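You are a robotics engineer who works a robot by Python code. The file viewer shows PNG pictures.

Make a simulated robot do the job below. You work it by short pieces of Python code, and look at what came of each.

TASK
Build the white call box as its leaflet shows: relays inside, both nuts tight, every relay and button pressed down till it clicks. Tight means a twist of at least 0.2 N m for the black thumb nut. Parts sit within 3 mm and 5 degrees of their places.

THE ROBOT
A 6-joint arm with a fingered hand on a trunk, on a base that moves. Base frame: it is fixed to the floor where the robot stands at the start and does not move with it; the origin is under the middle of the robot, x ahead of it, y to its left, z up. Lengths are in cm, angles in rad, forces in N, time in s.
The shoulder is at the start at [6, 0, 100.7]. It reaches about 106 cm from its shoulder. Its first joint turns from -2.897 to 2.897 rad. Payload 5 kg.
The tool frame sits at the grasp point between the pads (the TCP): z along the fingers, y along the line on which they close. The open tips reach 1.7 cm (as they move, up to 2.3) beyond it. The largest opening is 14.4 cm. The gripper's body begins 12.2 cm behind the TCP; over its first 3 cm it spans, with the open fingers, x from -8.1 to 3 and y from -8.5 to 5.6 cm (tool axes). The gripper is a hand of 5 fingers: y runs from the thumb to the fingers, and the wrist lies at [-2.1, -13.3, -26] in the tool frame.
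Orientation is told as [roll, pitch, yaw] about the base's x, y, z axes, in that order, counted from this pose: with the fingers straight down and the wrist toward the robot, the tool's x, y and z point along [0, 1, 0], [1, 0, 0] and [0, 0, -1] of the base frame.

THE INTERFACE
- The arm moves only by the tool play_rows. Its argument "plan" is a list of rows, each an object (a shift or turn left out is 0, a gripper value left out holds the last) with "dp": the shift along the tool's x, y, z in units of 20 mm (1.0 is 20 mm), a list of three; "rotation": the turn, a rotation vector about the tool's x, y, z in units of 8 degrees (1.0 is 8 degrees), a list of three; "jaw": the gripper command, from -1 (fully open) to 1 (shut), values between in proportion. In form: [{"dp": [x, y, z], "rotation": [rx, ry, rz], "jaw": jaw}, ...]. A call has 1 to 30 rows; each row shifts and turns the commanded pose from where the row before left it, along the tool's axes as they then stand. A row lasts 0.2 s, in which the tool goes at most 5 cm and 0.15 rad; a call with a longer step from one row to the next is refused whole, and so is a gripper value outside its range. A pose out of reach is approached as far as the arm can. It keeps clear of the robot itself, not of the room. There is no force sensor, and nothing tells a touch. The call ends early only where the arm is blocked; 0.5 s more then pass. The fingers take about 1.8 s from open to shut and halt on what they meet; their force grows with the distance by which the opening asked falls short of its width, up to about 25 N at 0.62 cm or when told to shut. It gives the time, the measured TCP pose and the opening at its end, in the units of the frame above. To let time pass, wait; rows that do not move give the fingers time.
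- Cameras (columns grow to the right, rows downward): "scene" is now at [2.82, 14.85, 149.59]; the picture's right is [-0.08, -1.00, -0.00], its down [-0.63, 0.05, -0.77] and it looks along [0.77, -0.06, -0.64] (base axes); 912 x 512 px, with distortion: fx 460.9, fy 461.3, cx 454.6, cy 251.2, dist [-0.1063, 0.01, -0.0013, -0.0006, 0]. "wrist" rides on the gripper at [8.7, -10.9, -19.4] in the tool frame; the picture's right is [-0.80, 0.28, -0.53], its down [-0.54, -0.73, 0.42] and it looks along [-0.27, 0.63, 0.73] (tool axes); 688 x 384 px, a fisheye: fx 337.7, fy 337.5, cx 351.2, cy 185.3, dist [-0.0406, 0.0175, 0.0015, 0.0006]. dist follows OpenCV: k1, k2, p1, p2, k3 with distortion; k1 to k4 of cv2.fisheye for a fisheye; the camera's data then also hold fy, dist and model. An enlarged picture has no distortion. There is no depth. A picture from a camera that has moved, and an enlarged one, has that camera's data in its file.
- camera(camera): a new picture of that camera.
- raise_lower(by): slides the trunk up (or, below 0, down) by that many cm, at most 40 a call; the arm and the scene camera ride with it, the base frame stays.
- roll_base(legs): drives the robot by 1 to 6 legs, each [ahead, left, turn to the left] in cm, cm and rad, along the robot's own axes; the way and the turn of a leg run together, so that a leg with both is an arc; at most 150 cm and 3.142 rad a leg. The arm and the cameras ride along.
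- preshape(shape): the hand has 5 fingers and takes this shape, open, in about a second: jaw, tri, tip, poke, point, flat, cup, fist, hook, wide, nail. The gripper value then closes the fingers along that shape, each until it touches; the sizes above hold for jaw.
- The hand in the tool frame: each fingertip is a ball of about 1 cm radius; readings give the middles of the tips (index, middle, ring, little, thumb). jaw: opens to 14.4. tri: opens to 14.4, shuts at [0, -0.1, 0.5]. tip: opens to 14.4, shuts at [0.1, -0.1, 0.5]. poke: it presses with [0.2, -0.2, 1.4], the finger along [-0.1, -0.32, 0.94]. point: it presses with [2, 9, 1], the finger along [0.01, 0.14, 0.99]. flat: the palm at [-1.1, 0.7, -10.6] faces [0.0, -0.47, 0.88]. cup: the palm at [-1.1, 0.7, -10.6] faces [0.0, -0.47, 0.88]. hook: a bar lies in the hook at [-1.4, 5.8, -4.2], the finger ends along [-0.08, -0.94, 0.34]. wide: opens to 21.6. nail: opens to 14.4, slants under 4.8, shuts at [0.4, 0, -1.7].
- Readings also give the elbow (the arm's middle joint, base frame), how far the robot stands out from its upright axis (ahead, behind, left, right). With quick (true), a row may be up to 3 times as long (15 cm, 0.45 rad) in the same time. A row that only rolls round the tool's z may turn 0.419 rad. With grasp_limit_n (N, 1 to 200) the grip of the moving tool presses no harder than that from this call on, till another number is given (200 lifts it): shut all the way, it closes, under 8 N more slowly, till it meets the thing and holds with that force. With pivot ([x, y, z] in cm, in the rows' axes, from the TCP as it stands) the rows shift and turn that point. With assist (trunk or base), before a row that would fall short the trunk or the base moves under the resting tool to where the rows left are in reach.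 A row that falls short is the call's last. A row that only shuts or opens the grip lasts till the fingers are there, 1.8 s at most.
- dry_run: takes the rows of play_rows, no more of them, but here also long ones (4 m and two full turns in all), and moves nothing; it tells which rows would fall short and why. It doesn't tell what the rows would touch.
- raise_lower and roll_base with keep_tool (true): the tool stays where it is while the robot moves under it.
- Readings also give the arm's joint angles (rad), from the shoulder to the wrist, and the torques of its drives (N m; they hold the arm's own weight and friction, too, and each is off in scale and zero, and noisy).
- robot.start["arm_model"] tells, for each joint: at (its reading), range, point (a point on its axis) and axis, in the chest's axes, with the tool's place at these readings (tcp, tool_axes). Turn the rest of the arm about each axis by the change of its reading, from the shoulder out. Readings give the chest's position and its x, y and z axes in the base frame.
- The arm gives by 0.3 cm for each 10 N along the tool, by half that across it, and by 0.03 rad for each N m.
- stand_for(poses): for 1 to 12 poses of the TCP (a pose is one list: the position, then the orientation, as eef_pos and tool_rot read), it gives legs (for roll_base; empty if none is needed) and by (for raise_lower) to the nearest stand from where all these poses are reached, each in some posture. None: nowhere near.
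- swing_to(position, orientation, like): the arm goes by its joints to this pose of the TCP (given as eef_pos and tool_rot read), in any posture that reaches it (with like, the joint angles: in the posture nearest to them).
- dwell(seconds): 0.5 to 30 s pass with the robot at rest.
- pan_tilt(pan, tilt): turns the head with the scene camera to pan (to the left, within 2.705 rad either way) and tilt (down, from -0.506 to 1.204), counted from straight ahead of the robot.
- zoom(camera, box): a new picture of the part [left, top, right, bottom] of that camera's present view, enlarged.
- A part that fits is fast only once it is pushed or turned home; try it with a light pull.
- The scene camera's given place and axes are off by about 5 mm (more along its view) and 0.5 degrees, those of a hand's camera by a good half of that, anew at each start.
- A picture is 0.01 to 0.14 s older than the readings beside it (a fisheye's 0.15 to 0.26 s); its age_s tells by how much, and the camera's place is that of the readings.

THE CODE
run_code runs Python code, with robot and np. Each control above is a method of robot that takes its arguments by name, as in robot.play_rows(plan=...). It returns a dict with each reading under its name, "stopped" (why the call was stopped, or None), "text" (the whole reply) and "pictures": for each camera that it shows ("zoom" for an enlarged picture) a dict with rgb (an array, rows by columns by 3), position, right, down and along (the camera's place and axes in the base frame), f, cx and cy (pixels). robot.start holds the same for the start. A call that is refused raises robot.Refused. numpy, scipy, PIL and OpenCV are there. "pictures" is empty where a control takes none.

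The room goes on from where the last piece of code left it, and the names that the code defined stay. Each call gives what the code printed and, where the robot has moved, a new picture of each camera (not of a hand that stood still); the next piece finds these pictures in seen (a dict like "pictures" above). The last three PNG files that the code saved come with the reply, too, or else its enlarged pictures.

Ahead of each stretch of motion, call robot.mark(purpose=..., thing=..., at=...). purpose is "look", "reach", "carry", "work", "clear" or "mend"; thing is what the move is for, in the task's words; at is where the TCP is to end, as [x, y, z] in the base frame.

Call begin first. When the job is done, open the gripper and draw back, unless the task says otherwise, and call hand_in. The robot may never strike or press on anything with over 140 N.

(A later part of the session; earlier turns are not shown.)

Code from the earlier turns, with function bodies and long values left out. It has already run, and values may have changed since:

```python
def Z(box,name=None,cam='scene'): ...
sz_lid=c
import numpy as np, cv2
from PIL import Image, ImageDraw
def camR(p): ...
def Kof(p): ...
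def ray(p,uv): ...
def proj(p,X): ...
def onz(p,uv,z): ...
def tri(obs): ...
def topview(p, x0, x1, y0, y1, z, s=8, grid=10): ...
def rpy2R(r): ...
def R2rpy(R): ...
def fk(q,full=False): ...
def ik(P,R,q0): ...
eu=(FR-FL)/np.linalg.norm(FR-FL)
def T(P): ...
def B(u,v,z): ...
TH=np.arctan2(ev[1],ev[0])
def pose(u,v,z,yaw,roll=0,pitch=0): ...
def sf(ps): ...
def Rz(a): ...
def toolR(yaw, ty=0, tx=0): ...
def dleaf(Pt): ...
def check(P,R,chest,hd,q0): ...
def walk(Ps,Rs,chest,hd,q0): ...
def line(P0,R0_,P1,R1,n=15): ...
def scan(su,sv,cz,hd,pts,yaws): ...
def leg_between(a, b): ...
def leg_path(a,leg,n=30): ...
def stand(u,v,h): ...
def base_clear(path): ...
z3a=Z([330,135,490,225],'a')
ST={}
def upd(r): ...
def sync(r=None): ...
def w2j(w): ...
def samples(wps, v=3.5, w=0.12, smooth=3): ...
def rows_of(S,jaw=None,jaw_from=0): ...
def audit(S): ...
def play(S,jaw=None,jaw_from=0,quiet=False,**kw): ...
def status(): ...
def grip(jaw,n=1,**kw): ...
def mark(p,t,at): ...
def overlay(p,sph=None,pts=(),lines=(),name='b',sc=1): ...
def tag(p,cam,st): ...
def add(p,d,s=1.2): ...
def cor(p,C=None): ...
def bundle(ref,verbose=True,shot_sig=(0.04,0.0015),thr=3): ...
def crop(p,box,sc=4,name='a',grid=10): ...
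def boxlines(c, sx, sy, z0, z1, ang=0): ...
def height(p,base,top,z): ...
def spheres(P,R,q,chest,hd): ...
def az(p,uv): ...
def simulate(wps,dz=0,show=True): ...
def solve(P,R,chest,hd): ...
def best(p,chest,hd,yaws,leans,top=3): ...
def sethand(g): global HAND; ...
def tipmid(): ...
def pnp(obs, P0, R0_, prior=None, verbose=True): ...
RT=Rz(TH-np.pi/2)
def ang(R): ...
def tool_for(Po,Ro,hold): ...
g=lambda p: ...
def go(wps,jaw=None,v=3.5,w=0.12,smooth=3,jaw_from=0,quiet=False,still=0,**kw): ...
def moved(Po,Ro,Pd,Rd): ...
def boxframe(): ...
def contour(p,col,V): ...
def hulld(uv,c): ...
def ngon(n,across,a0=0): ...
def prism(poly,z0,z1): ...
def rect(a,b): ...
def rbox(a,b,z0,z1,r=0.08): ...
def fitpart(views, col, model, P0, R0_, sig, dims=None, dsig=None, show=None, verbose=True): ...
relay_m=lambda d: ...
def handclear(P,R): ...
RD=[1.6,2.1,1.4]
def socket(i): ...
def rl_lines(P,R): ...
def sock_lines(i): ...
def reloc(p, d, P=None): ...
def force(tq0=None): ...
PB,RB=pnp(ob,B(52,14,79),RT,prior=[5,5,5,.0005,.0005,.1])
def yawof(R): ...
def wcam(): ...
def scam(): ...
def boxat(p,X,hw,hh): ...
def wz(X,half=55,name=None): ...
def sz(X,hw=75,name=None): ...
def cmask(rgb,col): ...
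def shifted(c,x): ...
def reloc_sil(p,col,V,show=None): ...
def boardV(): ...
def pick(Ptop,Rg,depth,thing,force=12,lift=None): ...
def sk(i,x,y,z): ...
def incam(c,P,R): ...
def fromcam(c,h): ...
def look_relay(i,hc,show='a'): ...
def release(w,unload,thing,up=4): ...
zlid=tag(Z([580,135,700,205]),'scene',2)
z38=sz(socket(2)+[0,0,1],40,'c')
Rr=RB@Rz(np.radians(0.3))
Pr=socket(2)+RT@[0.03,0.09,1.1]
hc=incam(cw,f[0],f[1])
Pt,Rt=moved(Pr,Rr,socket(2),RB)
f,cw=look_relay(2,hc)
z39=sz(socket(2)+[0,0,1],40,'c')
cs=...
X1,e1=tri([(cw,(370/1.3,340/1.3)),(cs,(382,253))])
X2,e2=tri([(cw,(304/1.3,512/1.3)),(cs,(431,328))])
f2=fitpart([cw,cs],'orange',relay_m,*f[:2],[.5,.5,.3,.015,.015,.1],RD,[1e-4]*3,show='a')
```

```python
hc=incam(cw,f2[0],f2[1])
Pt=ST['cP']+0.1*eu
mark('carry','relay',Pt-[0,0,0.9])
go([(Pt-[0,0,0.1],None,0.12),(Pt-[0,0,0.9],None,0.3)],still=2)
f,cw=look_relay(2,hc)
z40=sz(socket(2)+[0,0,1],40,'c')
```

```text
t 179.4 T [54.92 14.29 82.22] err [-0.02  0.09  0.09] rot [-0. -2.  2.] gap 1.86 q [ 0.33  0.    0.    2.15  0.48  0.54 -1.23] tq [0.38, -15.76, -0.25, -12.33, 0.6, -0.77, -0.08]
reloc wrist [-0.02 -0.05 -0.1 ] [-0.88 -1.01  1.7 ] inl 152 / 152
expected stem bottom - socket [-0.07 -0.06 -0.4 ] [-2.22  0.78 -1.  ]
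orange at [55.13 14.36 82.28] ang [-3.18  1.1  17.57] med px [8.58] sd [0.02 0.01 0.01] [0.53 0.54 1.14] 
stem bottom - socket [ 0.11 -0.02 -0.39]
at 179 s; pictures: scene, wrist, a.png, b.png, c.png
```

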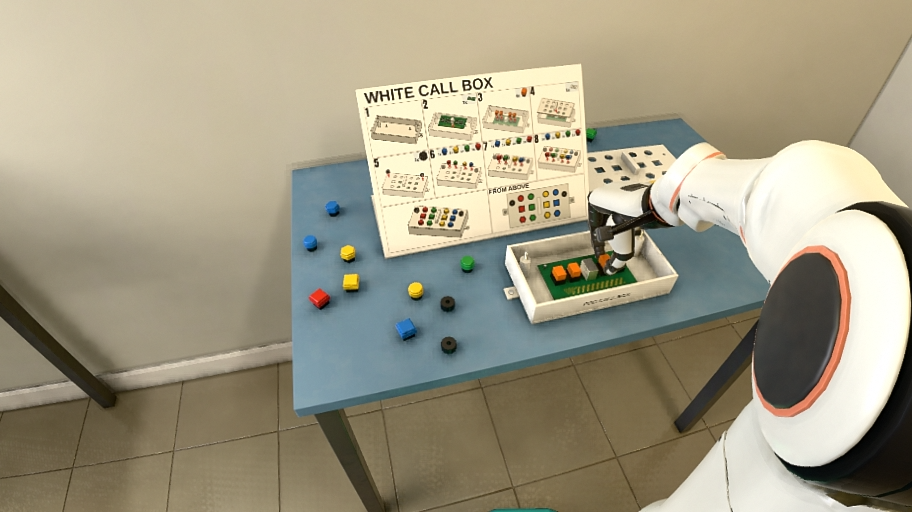

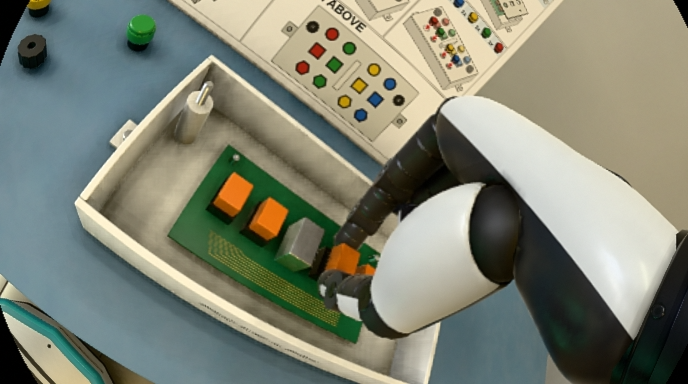

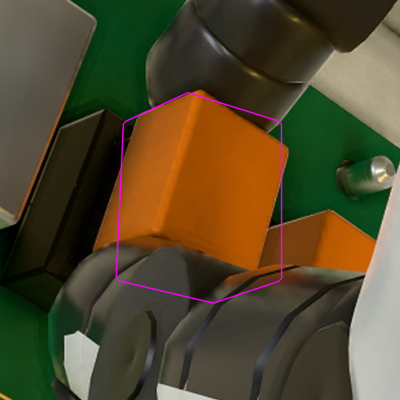

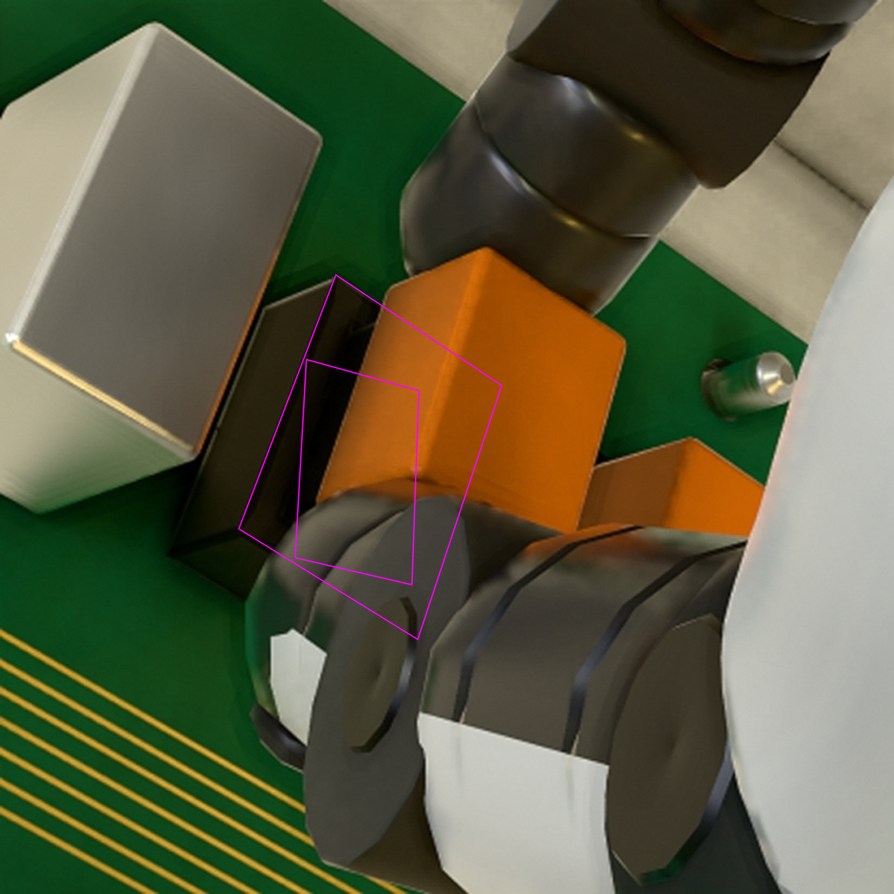

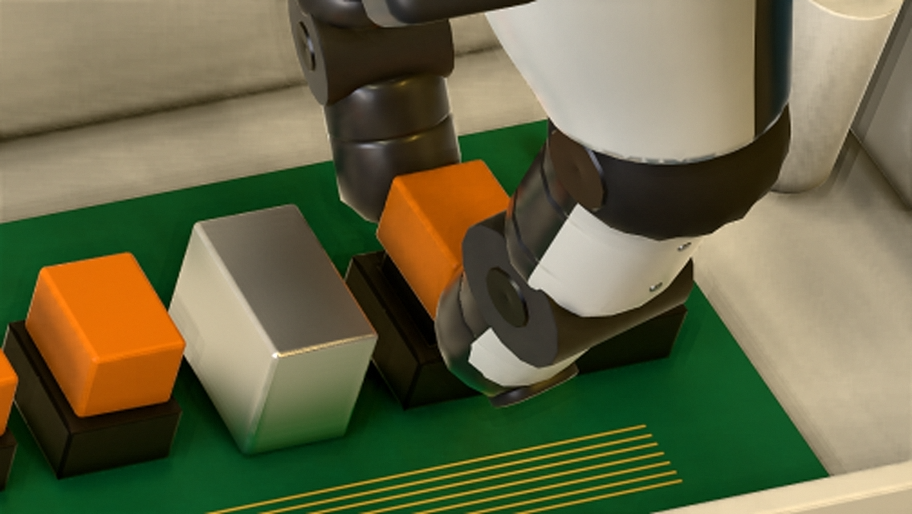

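```python
mark('work','relay',ST['cP']-[0,0,0.65])
go([(ST['cP']-[0,0,1.65],None,0.3)],still=1,grasp_limit_n=20)
z41=sz(socket(2)+[0,0,1],40,'c');w41=wz(socket(2)+[0,0,1],55,'b')
```

```text
t 181.3 T [54.84 14.33 81.45] err [-0.02  0.18  0.97] rot [ 1. -7. -1.] gap 1.76 q [ 0.33  0.02  0.    2.15  0.52  0.51 -1.26] tq [0.39, -7.78, -0.28, -5.94, -0.34, -0.45, -0.19]
at 181 s; pictures: scene, wrist, c.png, b.png
```

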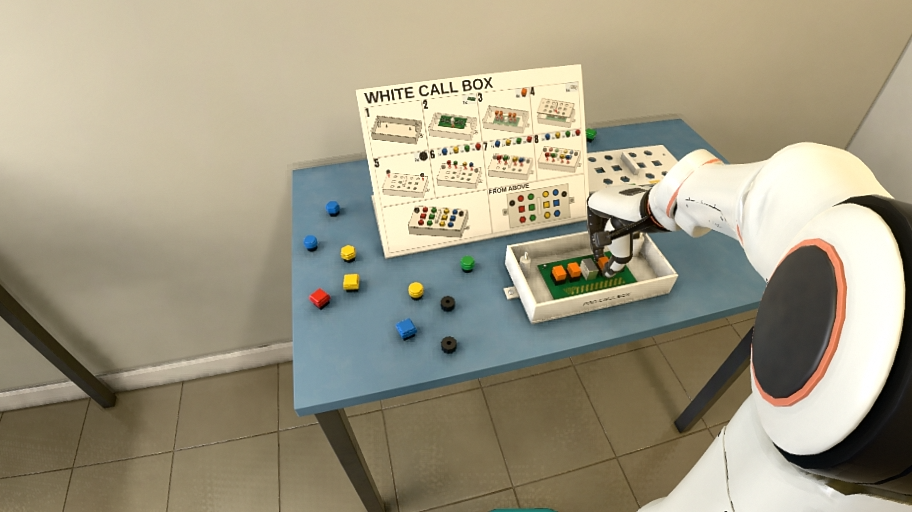

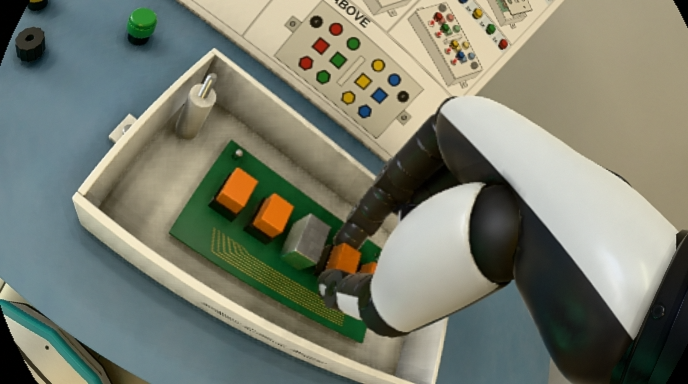

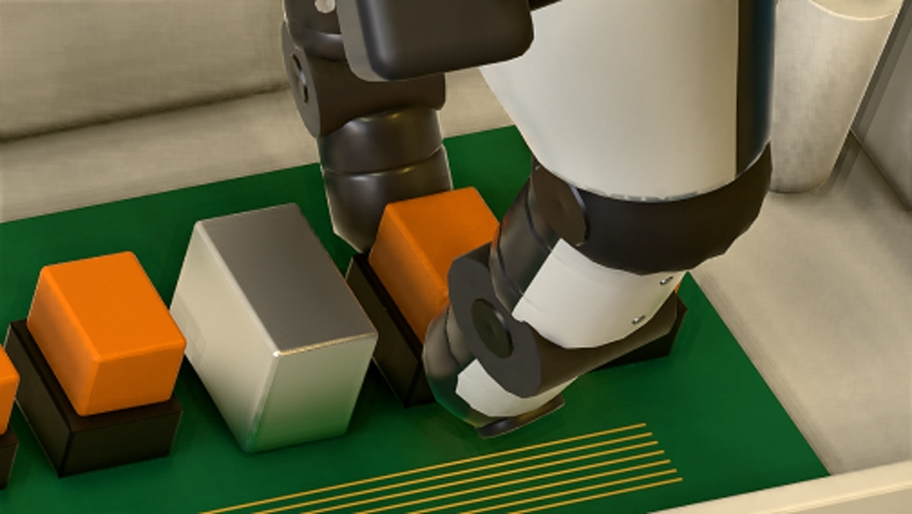

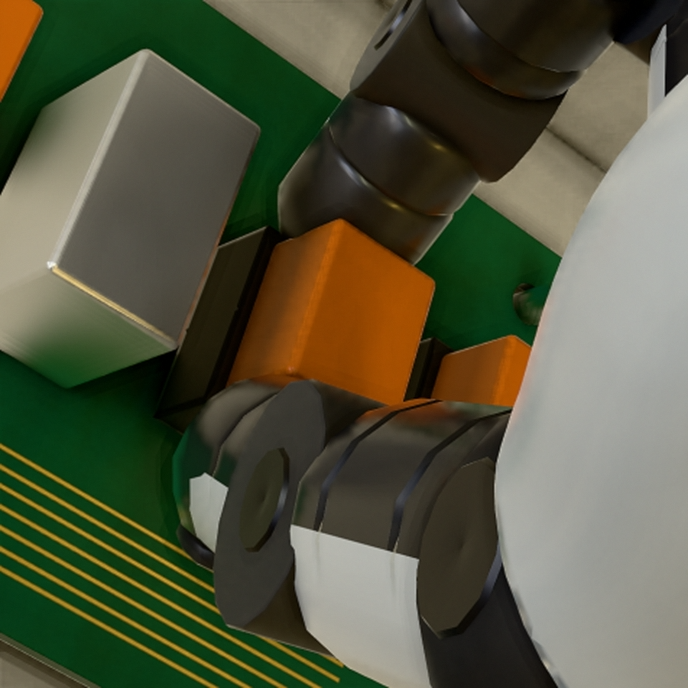

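```python
release(3.4,0.95,'relay',10)
go([(ST['cP']+[0,0,4],None,2.0),(B(61,17,92),toolR(0.35))],still=2)
z42=sz(PB+[0,0,1.5],42,'a');w42=wz(PB+[0,0,1.5],75,'b')
zlid2=tag(Z([578,135,702,205],'c'),'scene',2)
```

```text
grip gap 3.69 tips [0.07, 2.84, 0.49] [0.01, -2.94, 0.43] None
t 185.8 T [61.02 17.14 91.86] err [ 0.14  0.03 -0.14] rot [ 1. -0. -0.] gap 3.69 q [ 0.5   0.22  0.    1.64  0.32  1.25 -1.71] tq [-0.11, -22.81, -0.16, -14.32, 2.13, 0.36, 0.0]
at 186 s; pictures: scene, wrist, a.png, b.png, c.png
```

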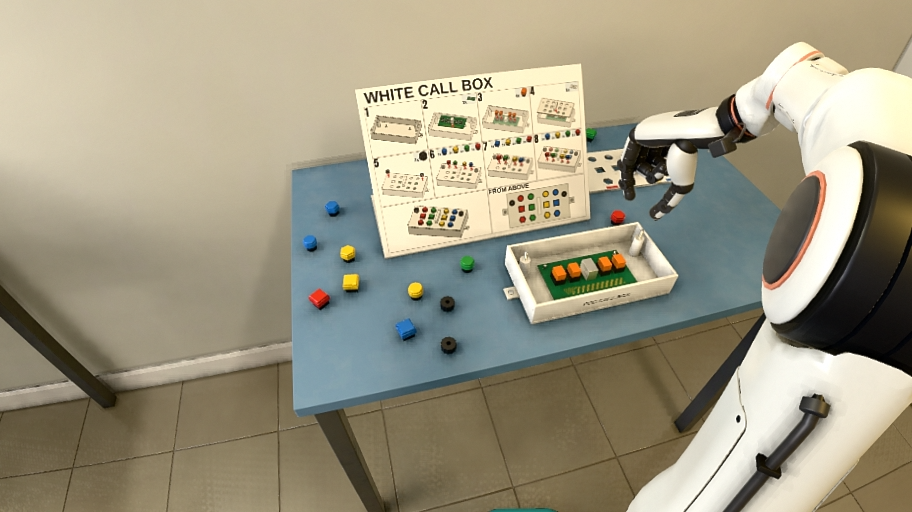

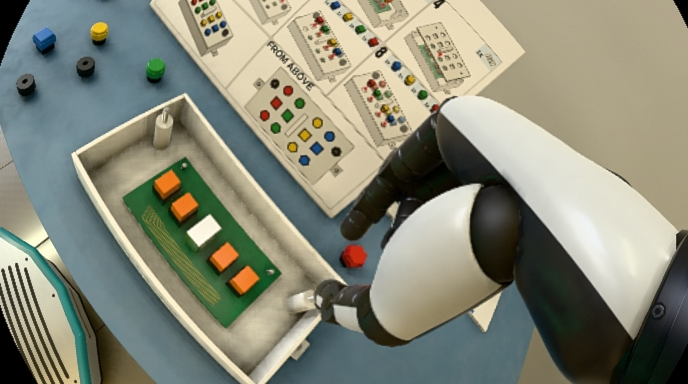

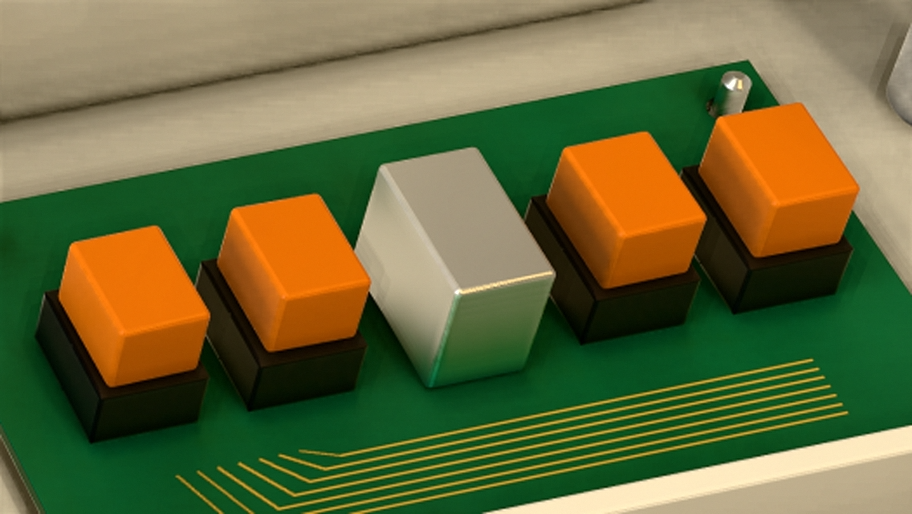

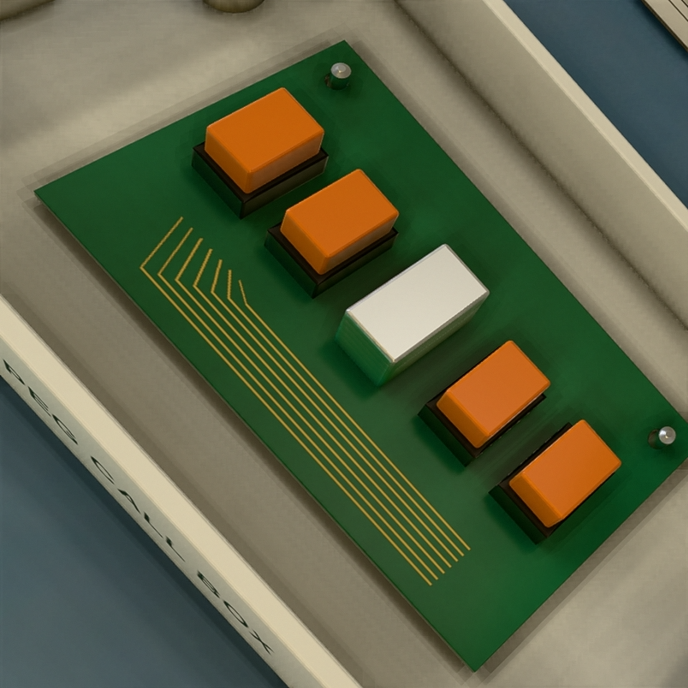

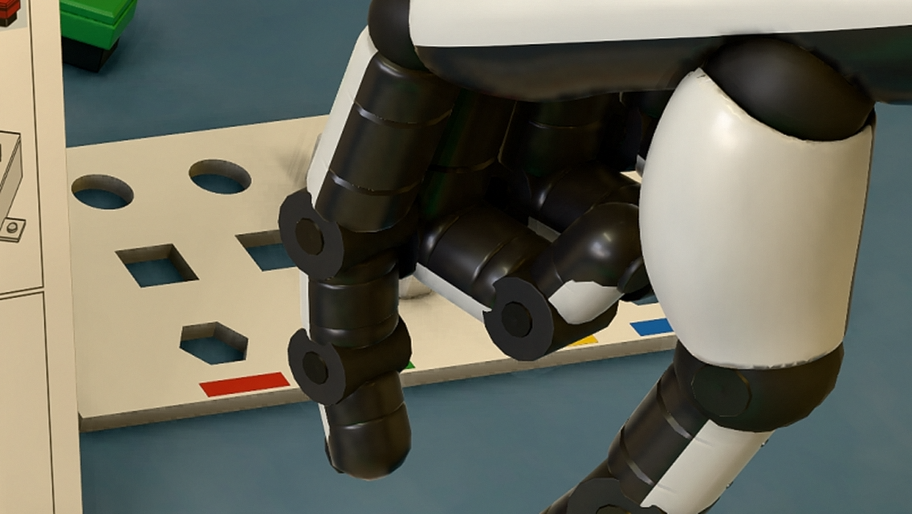

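```python
cs=reloc(z42,[(sk(0,-1,1,0),(44,293)),(sk(1,-1,1,0),(200,262)),(sk(2,-1,1,0),(530,197)),(sk(3,-1,1,0),(683,168)),(sk(0,-1,-1,-1),(90,443)),(sk(1,-1,-1,-1),(248,411)),(sk(2,-1,-1,-1),(581,345)),(sk(3,-1,-1,-1),(734,314))])
cw=shifted(cor(w42),reloc_sil(w42,'board',boardV()))
for i in range(4):
    g_=fitpart([cs,cw],'orange',relay_m,socket(i)+[0,0,1.4],RB,[.1,.1,.5,.01,.01,.03],RD,[1e-4]*3,verbose=False);print(i,T(g_[0])-T(socket(i)),ang(g_[1]),g_[3])
crop(z42,(30,260,400,450),3,'a',20);crop(z42,(520,150,890,360),3,'b',20)
Image.fromarray(zlid['rgb']).save('c.png')
```

```text
reloc [-0.03 -0.   -0.04] [ 1.09 -0.47  2.85] res 2.1
reloc wrist [-0.02 -0.02 -0.08] [ 0.19 -3.55  2.3 ] inl 154 / 154
0 [ 0.02 -0.03  1.43] [-0.23  0.35  1.61] 0.395
1 [ 0.02 -0.    1.46] [-0.45  0.54  0.18] 0.44
2 [-0.   -0.01  1.4 ] [-0.26 -0.63  0.79] 0.4
3 [-0.01  0.01  1.38] [-0.09  0.85 -0.24] 0.5
at 186 s; pictures: a.png, b.png, c.png
```

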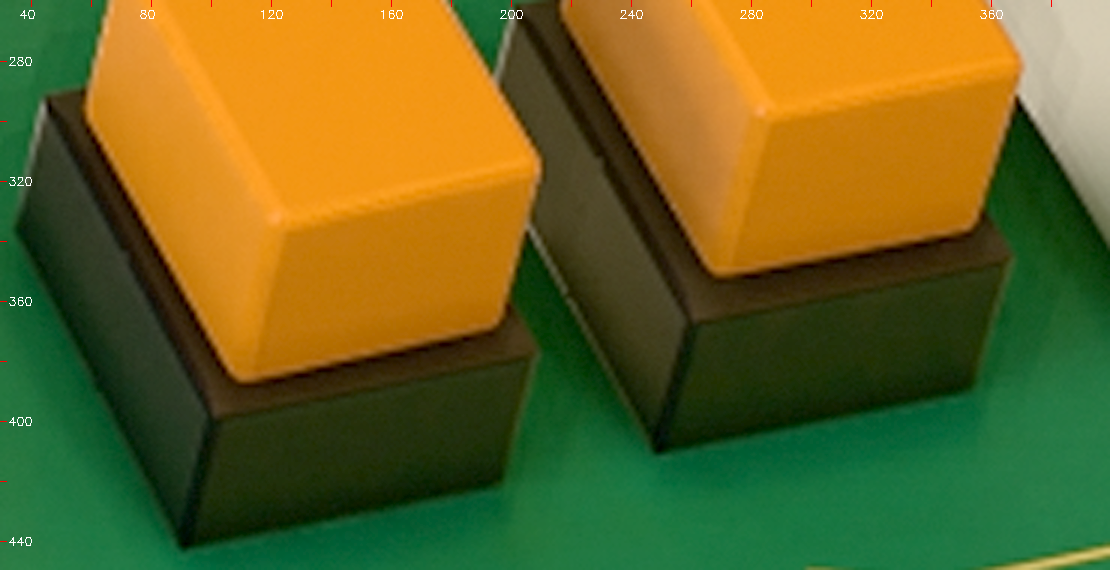

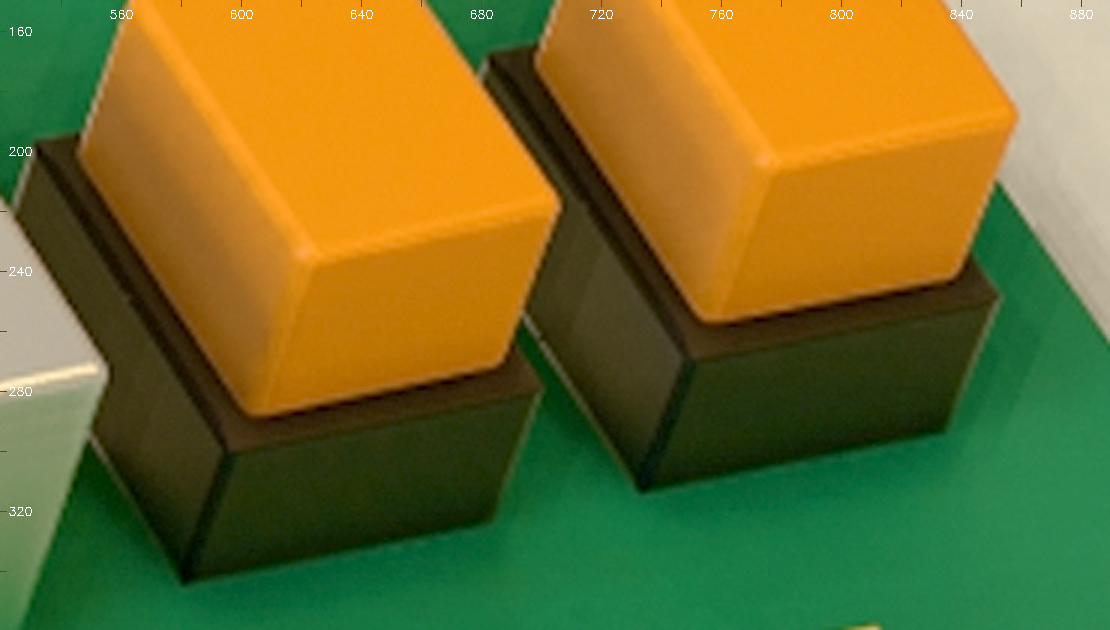

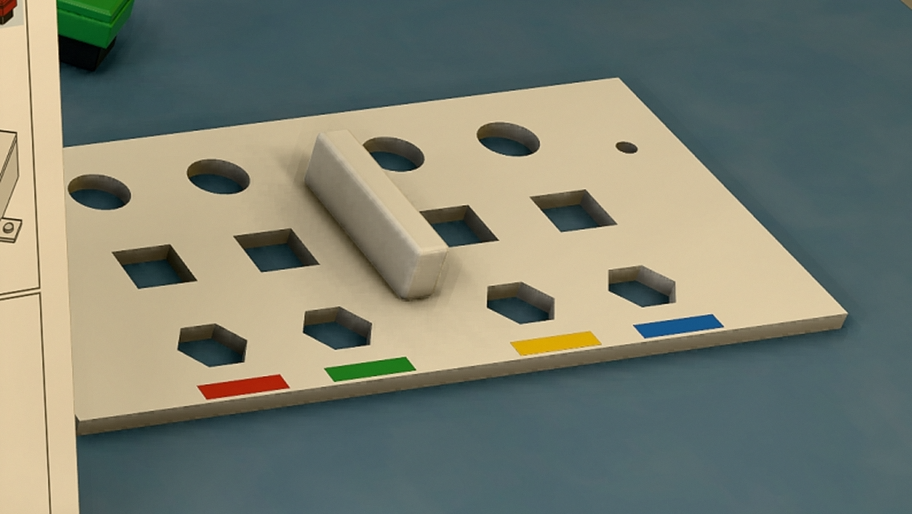

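```python
POKE=np.array([0.2,-0.2,1.4])
Rk=toolR(0.2,0,0.15)
top1=socket(1)+[0,0,1.45];top0=socket(0)+[0,0,1.42]
mark('reach','relay',top1-Rk@POKE)
r=robot.preshape(shape='poke');upd(r);print(r['fingertips'],r['finger_gap'])
sync()
S=samples([(top1-Rk@POKE+[0,0,4]+1.5*eu,Rk),(top1-Rk@POKE+[0,0,1.0],Rk,1.5)]);print(audit(S))
play(S+[S[-1]]*2)
z43=sz(PB+[0,0,1.5],60,'a');w43=wz(top1,60,'b')
print(ST['r']['fingertips'])
```

```text
[[0.3, 0.7, 0.58], [-1.3, -0.53, -5.93], [-3.52, -1.05, -7.41], [-5.54, -1.29, -8.14], [1.32, 0.04, -5.5]] 0.0
{'e': np.float64(0.0), 'm': np.float64(0.57), 'q5': np.float64(0.87), 'dq': np.float64(0.13), 'leaf': (np.float64(10.1), 'hand15'), 'wall': (np.float64(39.2), 'hand8'), 'q': array([ 0.24,  0.06,  0.  ,  1.99,  0.23,  0.87, -1.2 ]), 'n': 8}
t 189.5 T [48.98 14.52 84.01] err [-0.18  0.07 -0.01] rot [ 1. -0.  4.] gap 0.0 q [ 0.24  0.05  0.    2.    0.23  0.88 -1.21] tq [0.61, -18.67, -0.29, -13.9, 1.18, -0.4, -0.09]
[[0.27, 0.15, 0.51], [-1.3, -0.5, -6.72], [-3.62, -0.98, -7.85], [-5.32, -1.28, -8.64], [0.88, -0.47, -5.74]]
at 190 s; pictures: scene, wrist, a.png, b.png
```

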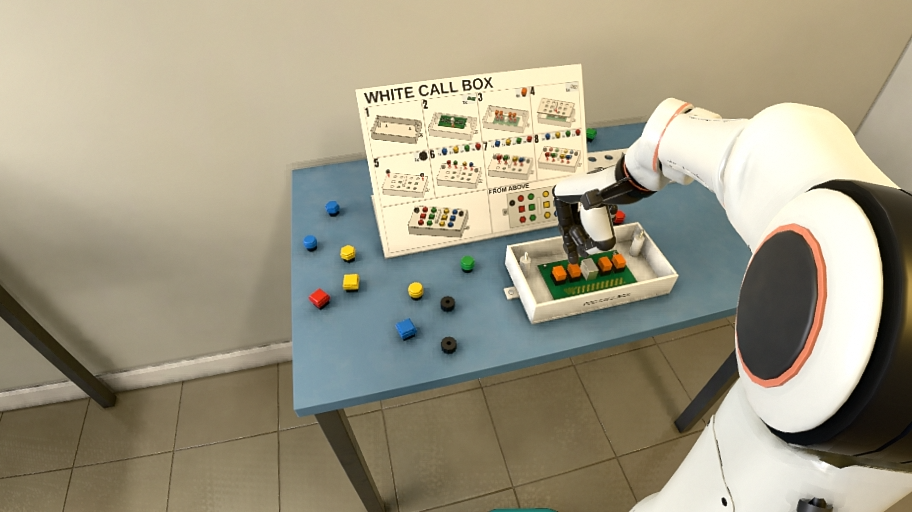

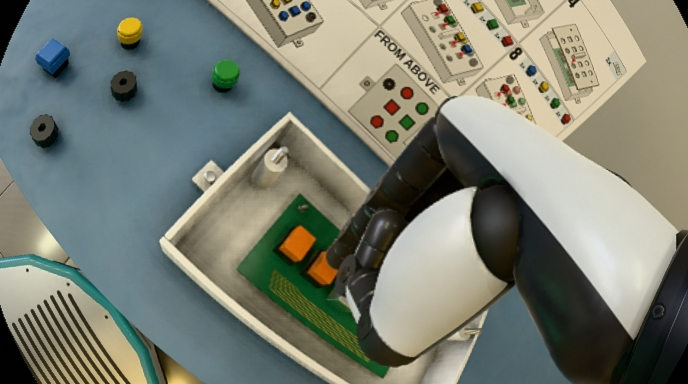

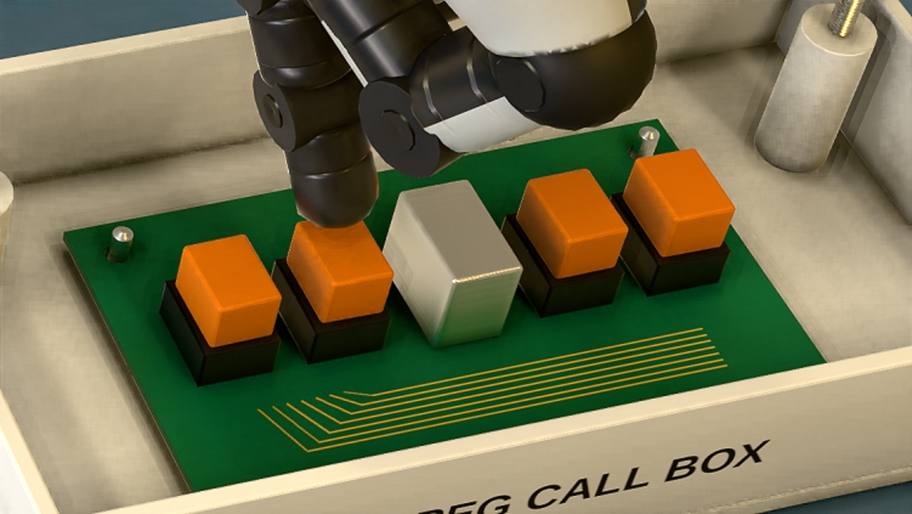

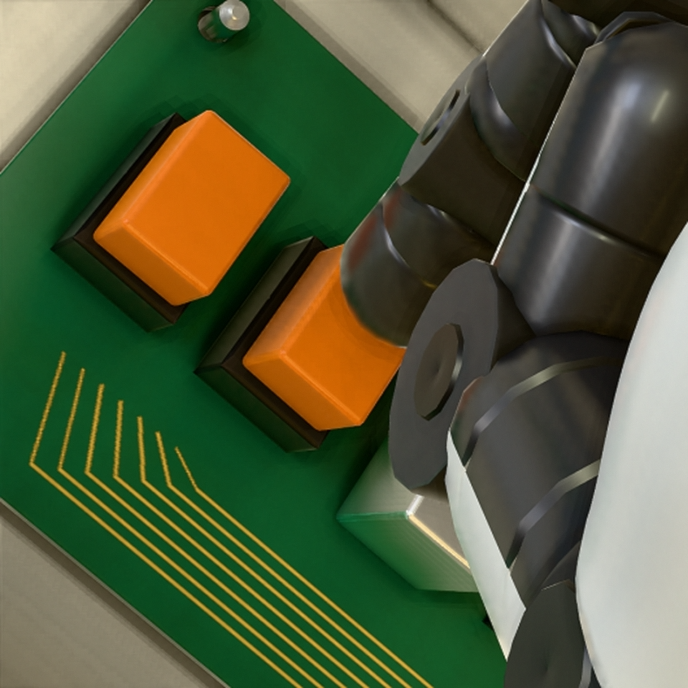

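```python
def ball(): return ST['P']+ST['R']@np.array(ST['r']['fingertips'][0])
print(T(ball())-T(top1))
d=top1-ball();d[2]=0
mark('work','relay',ST['cP']+d-[0,0,1])
go([(ST['cP']+d-[0,0,0.7],None,0.6),(ST['cP']+d-[0,0,2.3],None,0.4)],still=1);print(T(ball())-T(top1),ST['r']['fingertips'][0])
Pa=ST['cP'].copy();dd=socket(0)-socket(1)
mark('work','relay',Pa+dd+[0,0,1.3])
go([(Pa+[0,0,2.3],None,1.0),(Pa+dd+[0,0,2.3],None,1.2),(Pa+dd+[0,0,1.5],None,0.7),(Pa+dd,None,0.4)],still=1);print(T(ball())-T(top0),ST['r']['fingertips'][0])
mark('clear','relay',B(61,17,92))
go([(ST['cP']+[0,0,4],None,1.6),(B(61,17,92),toolR(0.35))],still=2)
z42=sz(PB+[0,0,1.5],42,'a');w42=wz(PB+[0,0,1.5],75,'b')
cs=reloc(z42,[(sk(0,-1,1,0),(44,293)),(sk(1,-1,1,0),(200,262)),(sk(2,-1,1,0),(530,197)),(sk(3,-1,1,0),(683,168)),(sk(0,-1,-1,-1),(90,443)),(sk(1,-1,-1,-1),(248,411)),(sk(2,-1,-1,-1),(581,345)),(sk(3,-1,-1,-1),(734,314))])
cw=shifted(cor(w42),reloc_sil(w42,'board',boardV()))
for i in range(4):
    g_=fitpart([cs,cw],'orange',relay_m,socket(i)+[0,0,1.4],RB,[.1,.1,.5,.01,.01,.03],RD,[1e-4]*3,verbose=False);print(i,T(g_[0])-T(socket(i)),ang(g_[1]),g_[3])
crop(z42,(30,260,400,450),3,'c',20)
```

```text
[-0.3   0.31  1.82]
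t 191.8 T [49.29 14.7  83.16] err [0.29 0.24 1.44] rot [ 12. -10.  -1.] gap 0.0 q [ 0.25  0.07  0.    2.01  0.27  0.85 -1.24] tq [3.4, -6.37, -0.3, -1.29, -2.41, -0.51, -0.76]
[ 0.   -0.15  1.39] [0.41, -0.54, 0.18]
t 194.9 T [46.58 14.68 83.13] err [0.31 0.12 1.41] rot [ 9. -8. -3.] gap 0.0 q [ 0.19  0.03  0.    2.05  0.26  0.81 -1.16] tq [1.29, -6.07, -0.19, -2.73, -1.43, -0.16, -0.53]
[ 0.16 -0.07  1.21] [0.35, -0.43, 0.35]
t 197.4 T [61.02 16.84 92.06] err [-0.14 -0.08  0.06] rot [ 3.  4. -1.] gap 0.0 q [ 0.5   0.22  0.    1.64  0.31  1.25 -1.7 ] tq [-0.19, -22.72, -0.22, -14.08, 1.95, 0.37, -0.02]
reloc [-0.03 -0.   -0.04] [ 1.09 -0.47  2.89] res 2.1
reloc wrist [ 0.03 -0.02 -0.12] [ 2.   -2.1  -1.52] inl 157 / 157
0 [ 0.02 -0.02  1.48] [-0.23  0.28  1.75] 0.42
1 [-0.02 -0.03  1.48] [-0.16 -0.06  0.64] 0.4
2 [-0.   -0.03  1.45] [-0.19 -0.71  0.65] 0.44999999999999996
3 [-0.01 -0.02  1.42] [-0.07  0.86 -0.37] 0.475
at 197 s; pictures: scene, wrist, a.png, b.png, c.png
```

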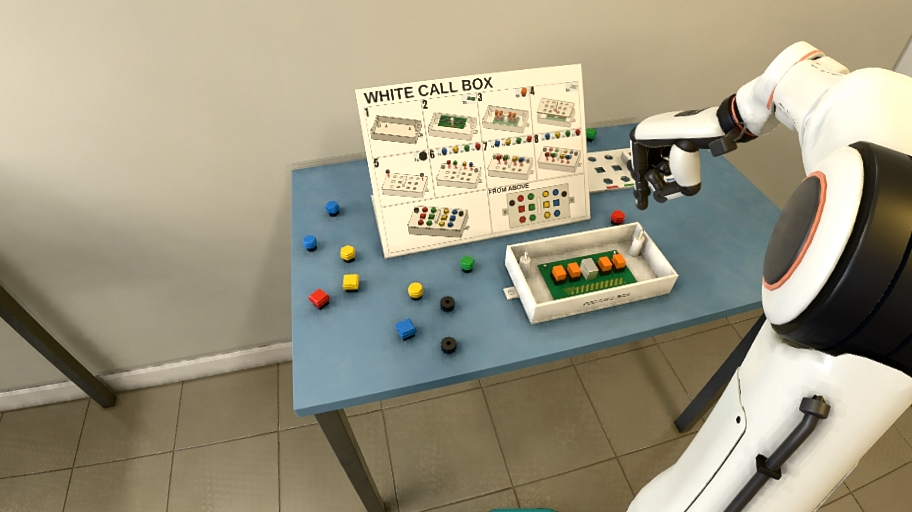

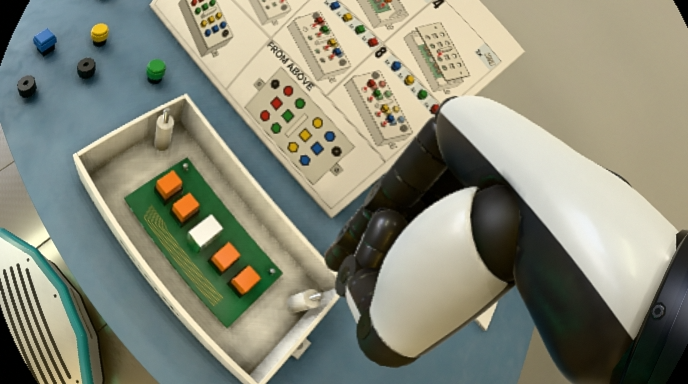

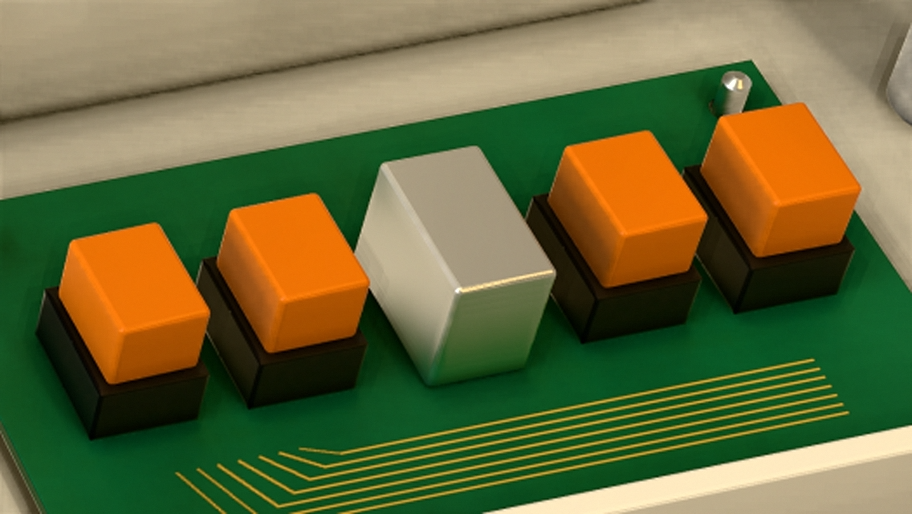

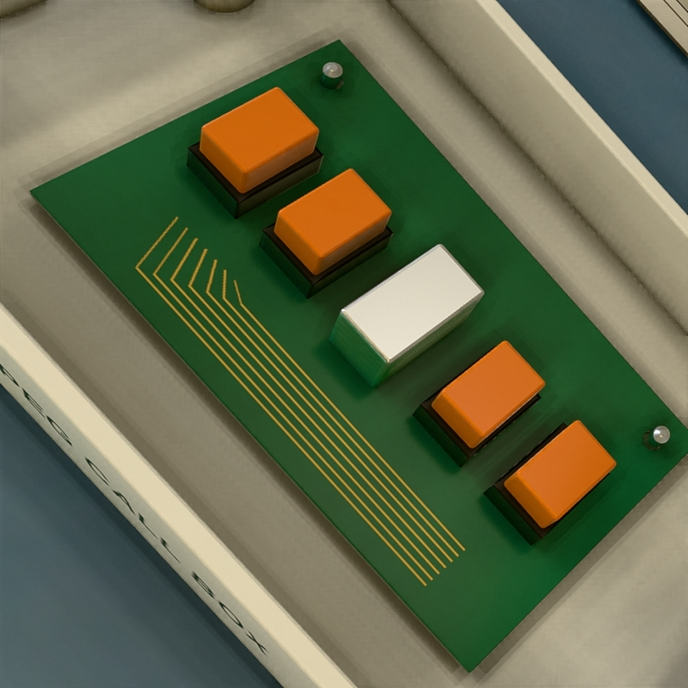

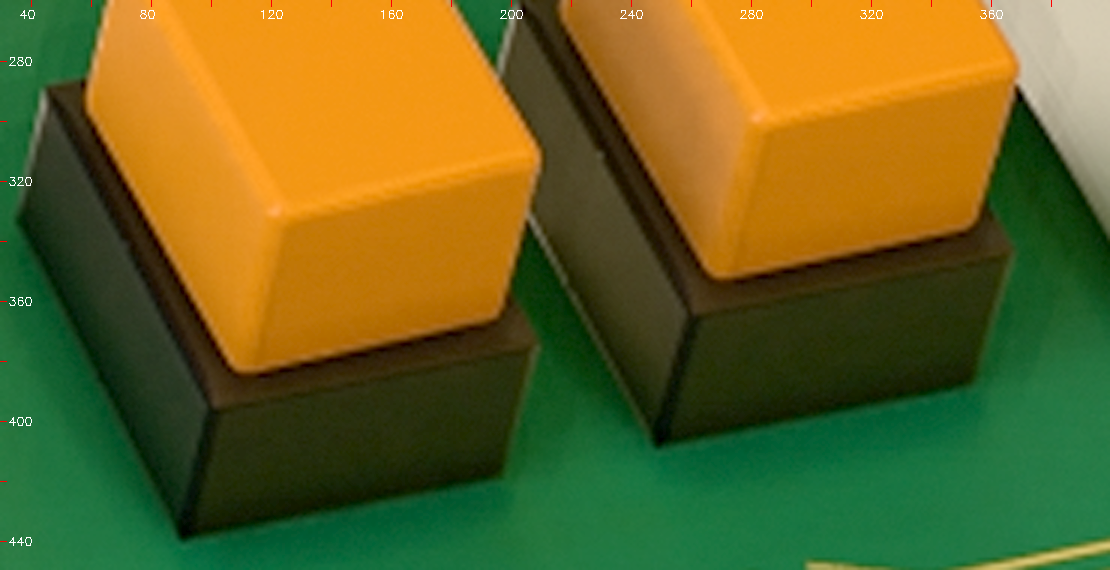

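```python
cl=cor(zlid);c3=cor(z3a);c0=cor(sz_lid)
for n,ob in dict(FR=[(cl,(847,313)),(c0,(643,238))],BR=[(cl,(618,77)),(c0,(429,103))],r0=[(cl,(99,192)),(c3,(560,197))],r1=[(cl,(218,176)),(c3,(567,143))],r3=[(cl,(508,139)),(c3,(583,19)),(c0,(387,150))]).items():
    X,e=tri(ob);print(n,T(X),e)
LZ=78.5
pts=dict(FR=(847,313),BR=(618,77),FL=(79,421),holeR=(626,147),r0=(99,192),r1=(218,176),r3=(508,139),
 s0a=(112,252),s0b=(170,244),s0c=(197,280),s0d=(138,289),s1a=(233,236),s1c=(319,265),s2b=(469,205),s2c=(498,240),s3a=(530,197),s3c=(617,224),
 h0a=(214,323),h0b=(248,339),h0c=(246,362),h0d=(211,368),h0e=(177,352),h0f=(179,329),h1a=(339,306),h1d=(337,349),h2a=(520,281),h2d=(522,324),h3a=(641,265),h3d=(644,306),
 hb1=(304,183),hb2=(403,300),hb3=(435,296),r0l=(68,190),r0r=(131,194))
L={n:onz(cl,uv,LZ) for n,uv in pts.items()}
L['BL']=onz(c3,(490,272),LZ);L['holeL']=onz(c3,(582,247),LZ)
ex=L['FR']-L['FL'];ex/=np.linalg.norm(ex);RL=np.c_[ex,np.cross([0,0,1],ex),[0,0,1]];PL=(L['FL']+L['BR'])/2
print('lid',T(PL),ang(RL))
for n in L: print(n,(RL.T@(L[n]-PL))[:2],end='; ')
print();print('handle',height(cl,(403,300),(417,254),LZ),'thick',height(cl,(843,327),(847,313),78.0))
```

```text
FR [89.61 35.7  78.44] [0.0, 0.0]
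BR [89.96 49.65 78.54] [0.02, 0.02]
r0 [69.26 47.6  78.48] [0.04, 0.04]
r1 [73.57 47.5  78.49] [0.04, 0.04]
r3 [84.32 47.24 78.48] [0.07, 0.07, 0.0]
lid [76.58 43.01 78.5 ] [ 0.    0.   -1.54]
FR [13.16 -7.02]; BR [13.22  7.02]; FL [-13.22  -7.02]; holeR [11.2   3.02]; r0 [-7.5   4.31]; r1 [-3.18  4.34]; r3 [7.51 4.31]; s0a [-8.51  1.03]; s0b [-6.45  1.04]; s0c [-6.46 -0.99]; s0d [-8.54 -1.05]; s1a [-4.23  1.03]; s1c [-2.2  -1.06]; s2b [4.27 1.01]; s2c [ 4.21 -1.02]; s3a [6.49 1.01]; s3c [ 8.52 -1.02]; h0a [-6.93 -3.25]; h0b [-6.25 -4.26]; h0c [-6.85 -5.35]; h0d [-8.06 -5.4 ]; h0e [-8.75 -4.41]; h0f [-8.17 -3.31]; h1a [-2.6  -3.26]; h1d [-3.73 -5.33]; h2a [ 3.77 -3.24]; h2d [ 2.67 -5.37]; h3a [ 8.08 -3.27]; h3d [ 6.99 -5.31]; hb1 [-0.53  3.35]; hb2 [-0.44 -3.39]; hb3 [ 0.68 -3.41]; r0l [-8.47  4.63]; r0r [-6.5   3.97]; BL [-13.14   7.06]; holeL [-11.15   3.11]; 
handle (array([76.05, 39.64, 78.5 ]), np.float64(1.7726918684869304)) thick (array([89.56, 35.56, 78.  ]), np.float64(0.5244594421409516))
at 197 s; pictures: none, as the robot has not moved
```

```python
hdC=TH+0.1
for cz in (92,):
    scan(63,-27.5,cz,hdC,[(76.6,43,80.3),(52,14.2,85),(52,14.2,93)],[88])
    scan(63,-27.5,cz,hdC,[(40.6,17.3,85),(63.1,17.4,85)],[-150,-120,-90,-60,-30,0,30,60,90,110])
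x,y,h=ST['r']['robot x, y, heading'];a=np.array([x,y,h]);b=stand(63,-27.5,0.1)
legs=[leg_between(a,b)];print(legs)
Ph=Rz(-h)@(ST['P']-[x,y,0]);pth=leg_path(a,legs[0]);hp=T(np.array([Rz(p[2])@Ph+[p[0],p[1],0] for p in pth]))
print(base_clear(pth),'end',hp[-1],'leaf',dleaf(hp).min().round(1))
```

```text
(76.6, 43, 80.3) [0.8 -0.1 2.0 -2.6]
(52, 14.2, 85) [2.2 0.3 1.4 -2.3]
(52, 14.2, 93) [2.1 0.2 1.6 -2.3]
(40.6, 17.3, 85) [1.5 -0.8 2.3 2.3] [1.6 -1.0 2.2 2.0] [1.8 -1.1 1.9 1.8] [2.0 -1.1 1.6 1.6] [2.2 -1.1 1.2 1.4] [2.3 -0.9 0.7 0.9] [2.4 -0.0 0.5 -0.3] [2.3 0.5 0.8 -1.5] [2.1 0.4 1.2 -2.1] [1.9 0.2 1.5 -2.4]
(63.1, 17.4, 85) [1.8 -1.0 2.1 2.1] [2.0 -1.1 1.9 1.9] [2.2 -1.1 1.6 1.7] [2.3 -1.1 1.2 1.4] [2.5 -0.8 0.8 0.9] [2.5 0.0 0.6 -0.4] [2.4 0.5 0.9 -1.5] [2.2 0.4 1.3 -2.1] [2.0 0.1 1.6 -2.6] [1.9 -0.1 1.8 -2.9]
[[13.639591003873882, -31.65510111561675, 0.3450055128624856]]
{'FL': 15.2, 'BL': 64.0, 'FR': 10.9, 'left': 85.4, 'left2': 112.8, 'wall': 54.6} end [72.82 35.1  92.06] leaf 11.6
at 197 s; pictures: none, as the robot has not moved
```

```python
mark('reach','lid',B(76.6,43,80.2))
r=robot.roll_base(legs=legs);sync(r);print(r['stopped']);STAND=3
x,y,h=r['robot x, y, heading'];print(T([x,y,0]),h-TH,T(ST['P']))
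r=robot.preshape(shape='tri');upd(r);print(r['fingertips'])
Rg=toolR(np.radians(88.5))
S=samples([(B(76,41.5,88.5),toolR(np.radians(80))),(PL+[0,0,6.0],Rg,2.0)]);print(audit(S))
play(S+[S[-1]]*2,jaw=w2j(3.0));print(ST['r']['fingertips'],ST['gap'])
w44=wz(PL,130,'a');z44=sz(PL,90,'b')
```

```text
None
[ 63.51 -27.84   0.  ] 0.09299448713751446 [72.46 35.06 92.04]
[[1.02, 7.85, 0.67], [-1.45, 7.9, 0.58], [-3.62, -0.98, -7.85], [-5.17, -1.26, -8.71], [0.04, -7.68, 0.35]]
{'e': np.float64(0.0), 'm': np.float64(0.35), 'q5': np.float64(1.27), 'dq': np.float64(0.12), 'leaf': (np.float64(7.4), 'hand15'), 'wall': (np.float64(11.7), 'hand8'), 'q': array([ 0.49,  0.92,  0.  ,  0.74, -0.12,  2.12, -2.65]), 'n': 11}
t 203.8 T [76.6  43.07 84.63] err [0.06 0.   0.13] rot [2. 2. 1.] gap 2.99 q [ 0.49  0.92  0.    0.74 -0.13  2.13 -2.65] tq [0.28, -33.57, -0.35, -12.52, 2.22, 1.96, 0.0]
[[1.38, 2.47, 0.59], [-1.23, 2.5, 0.51], [-3.53, -0.97, -7.96], [-5.12, -1.13, -8.75], [-0.01, -2.55, 0.41]] 2.99
at 204 s; pictures: scene, wrist, a.png, b.png
```

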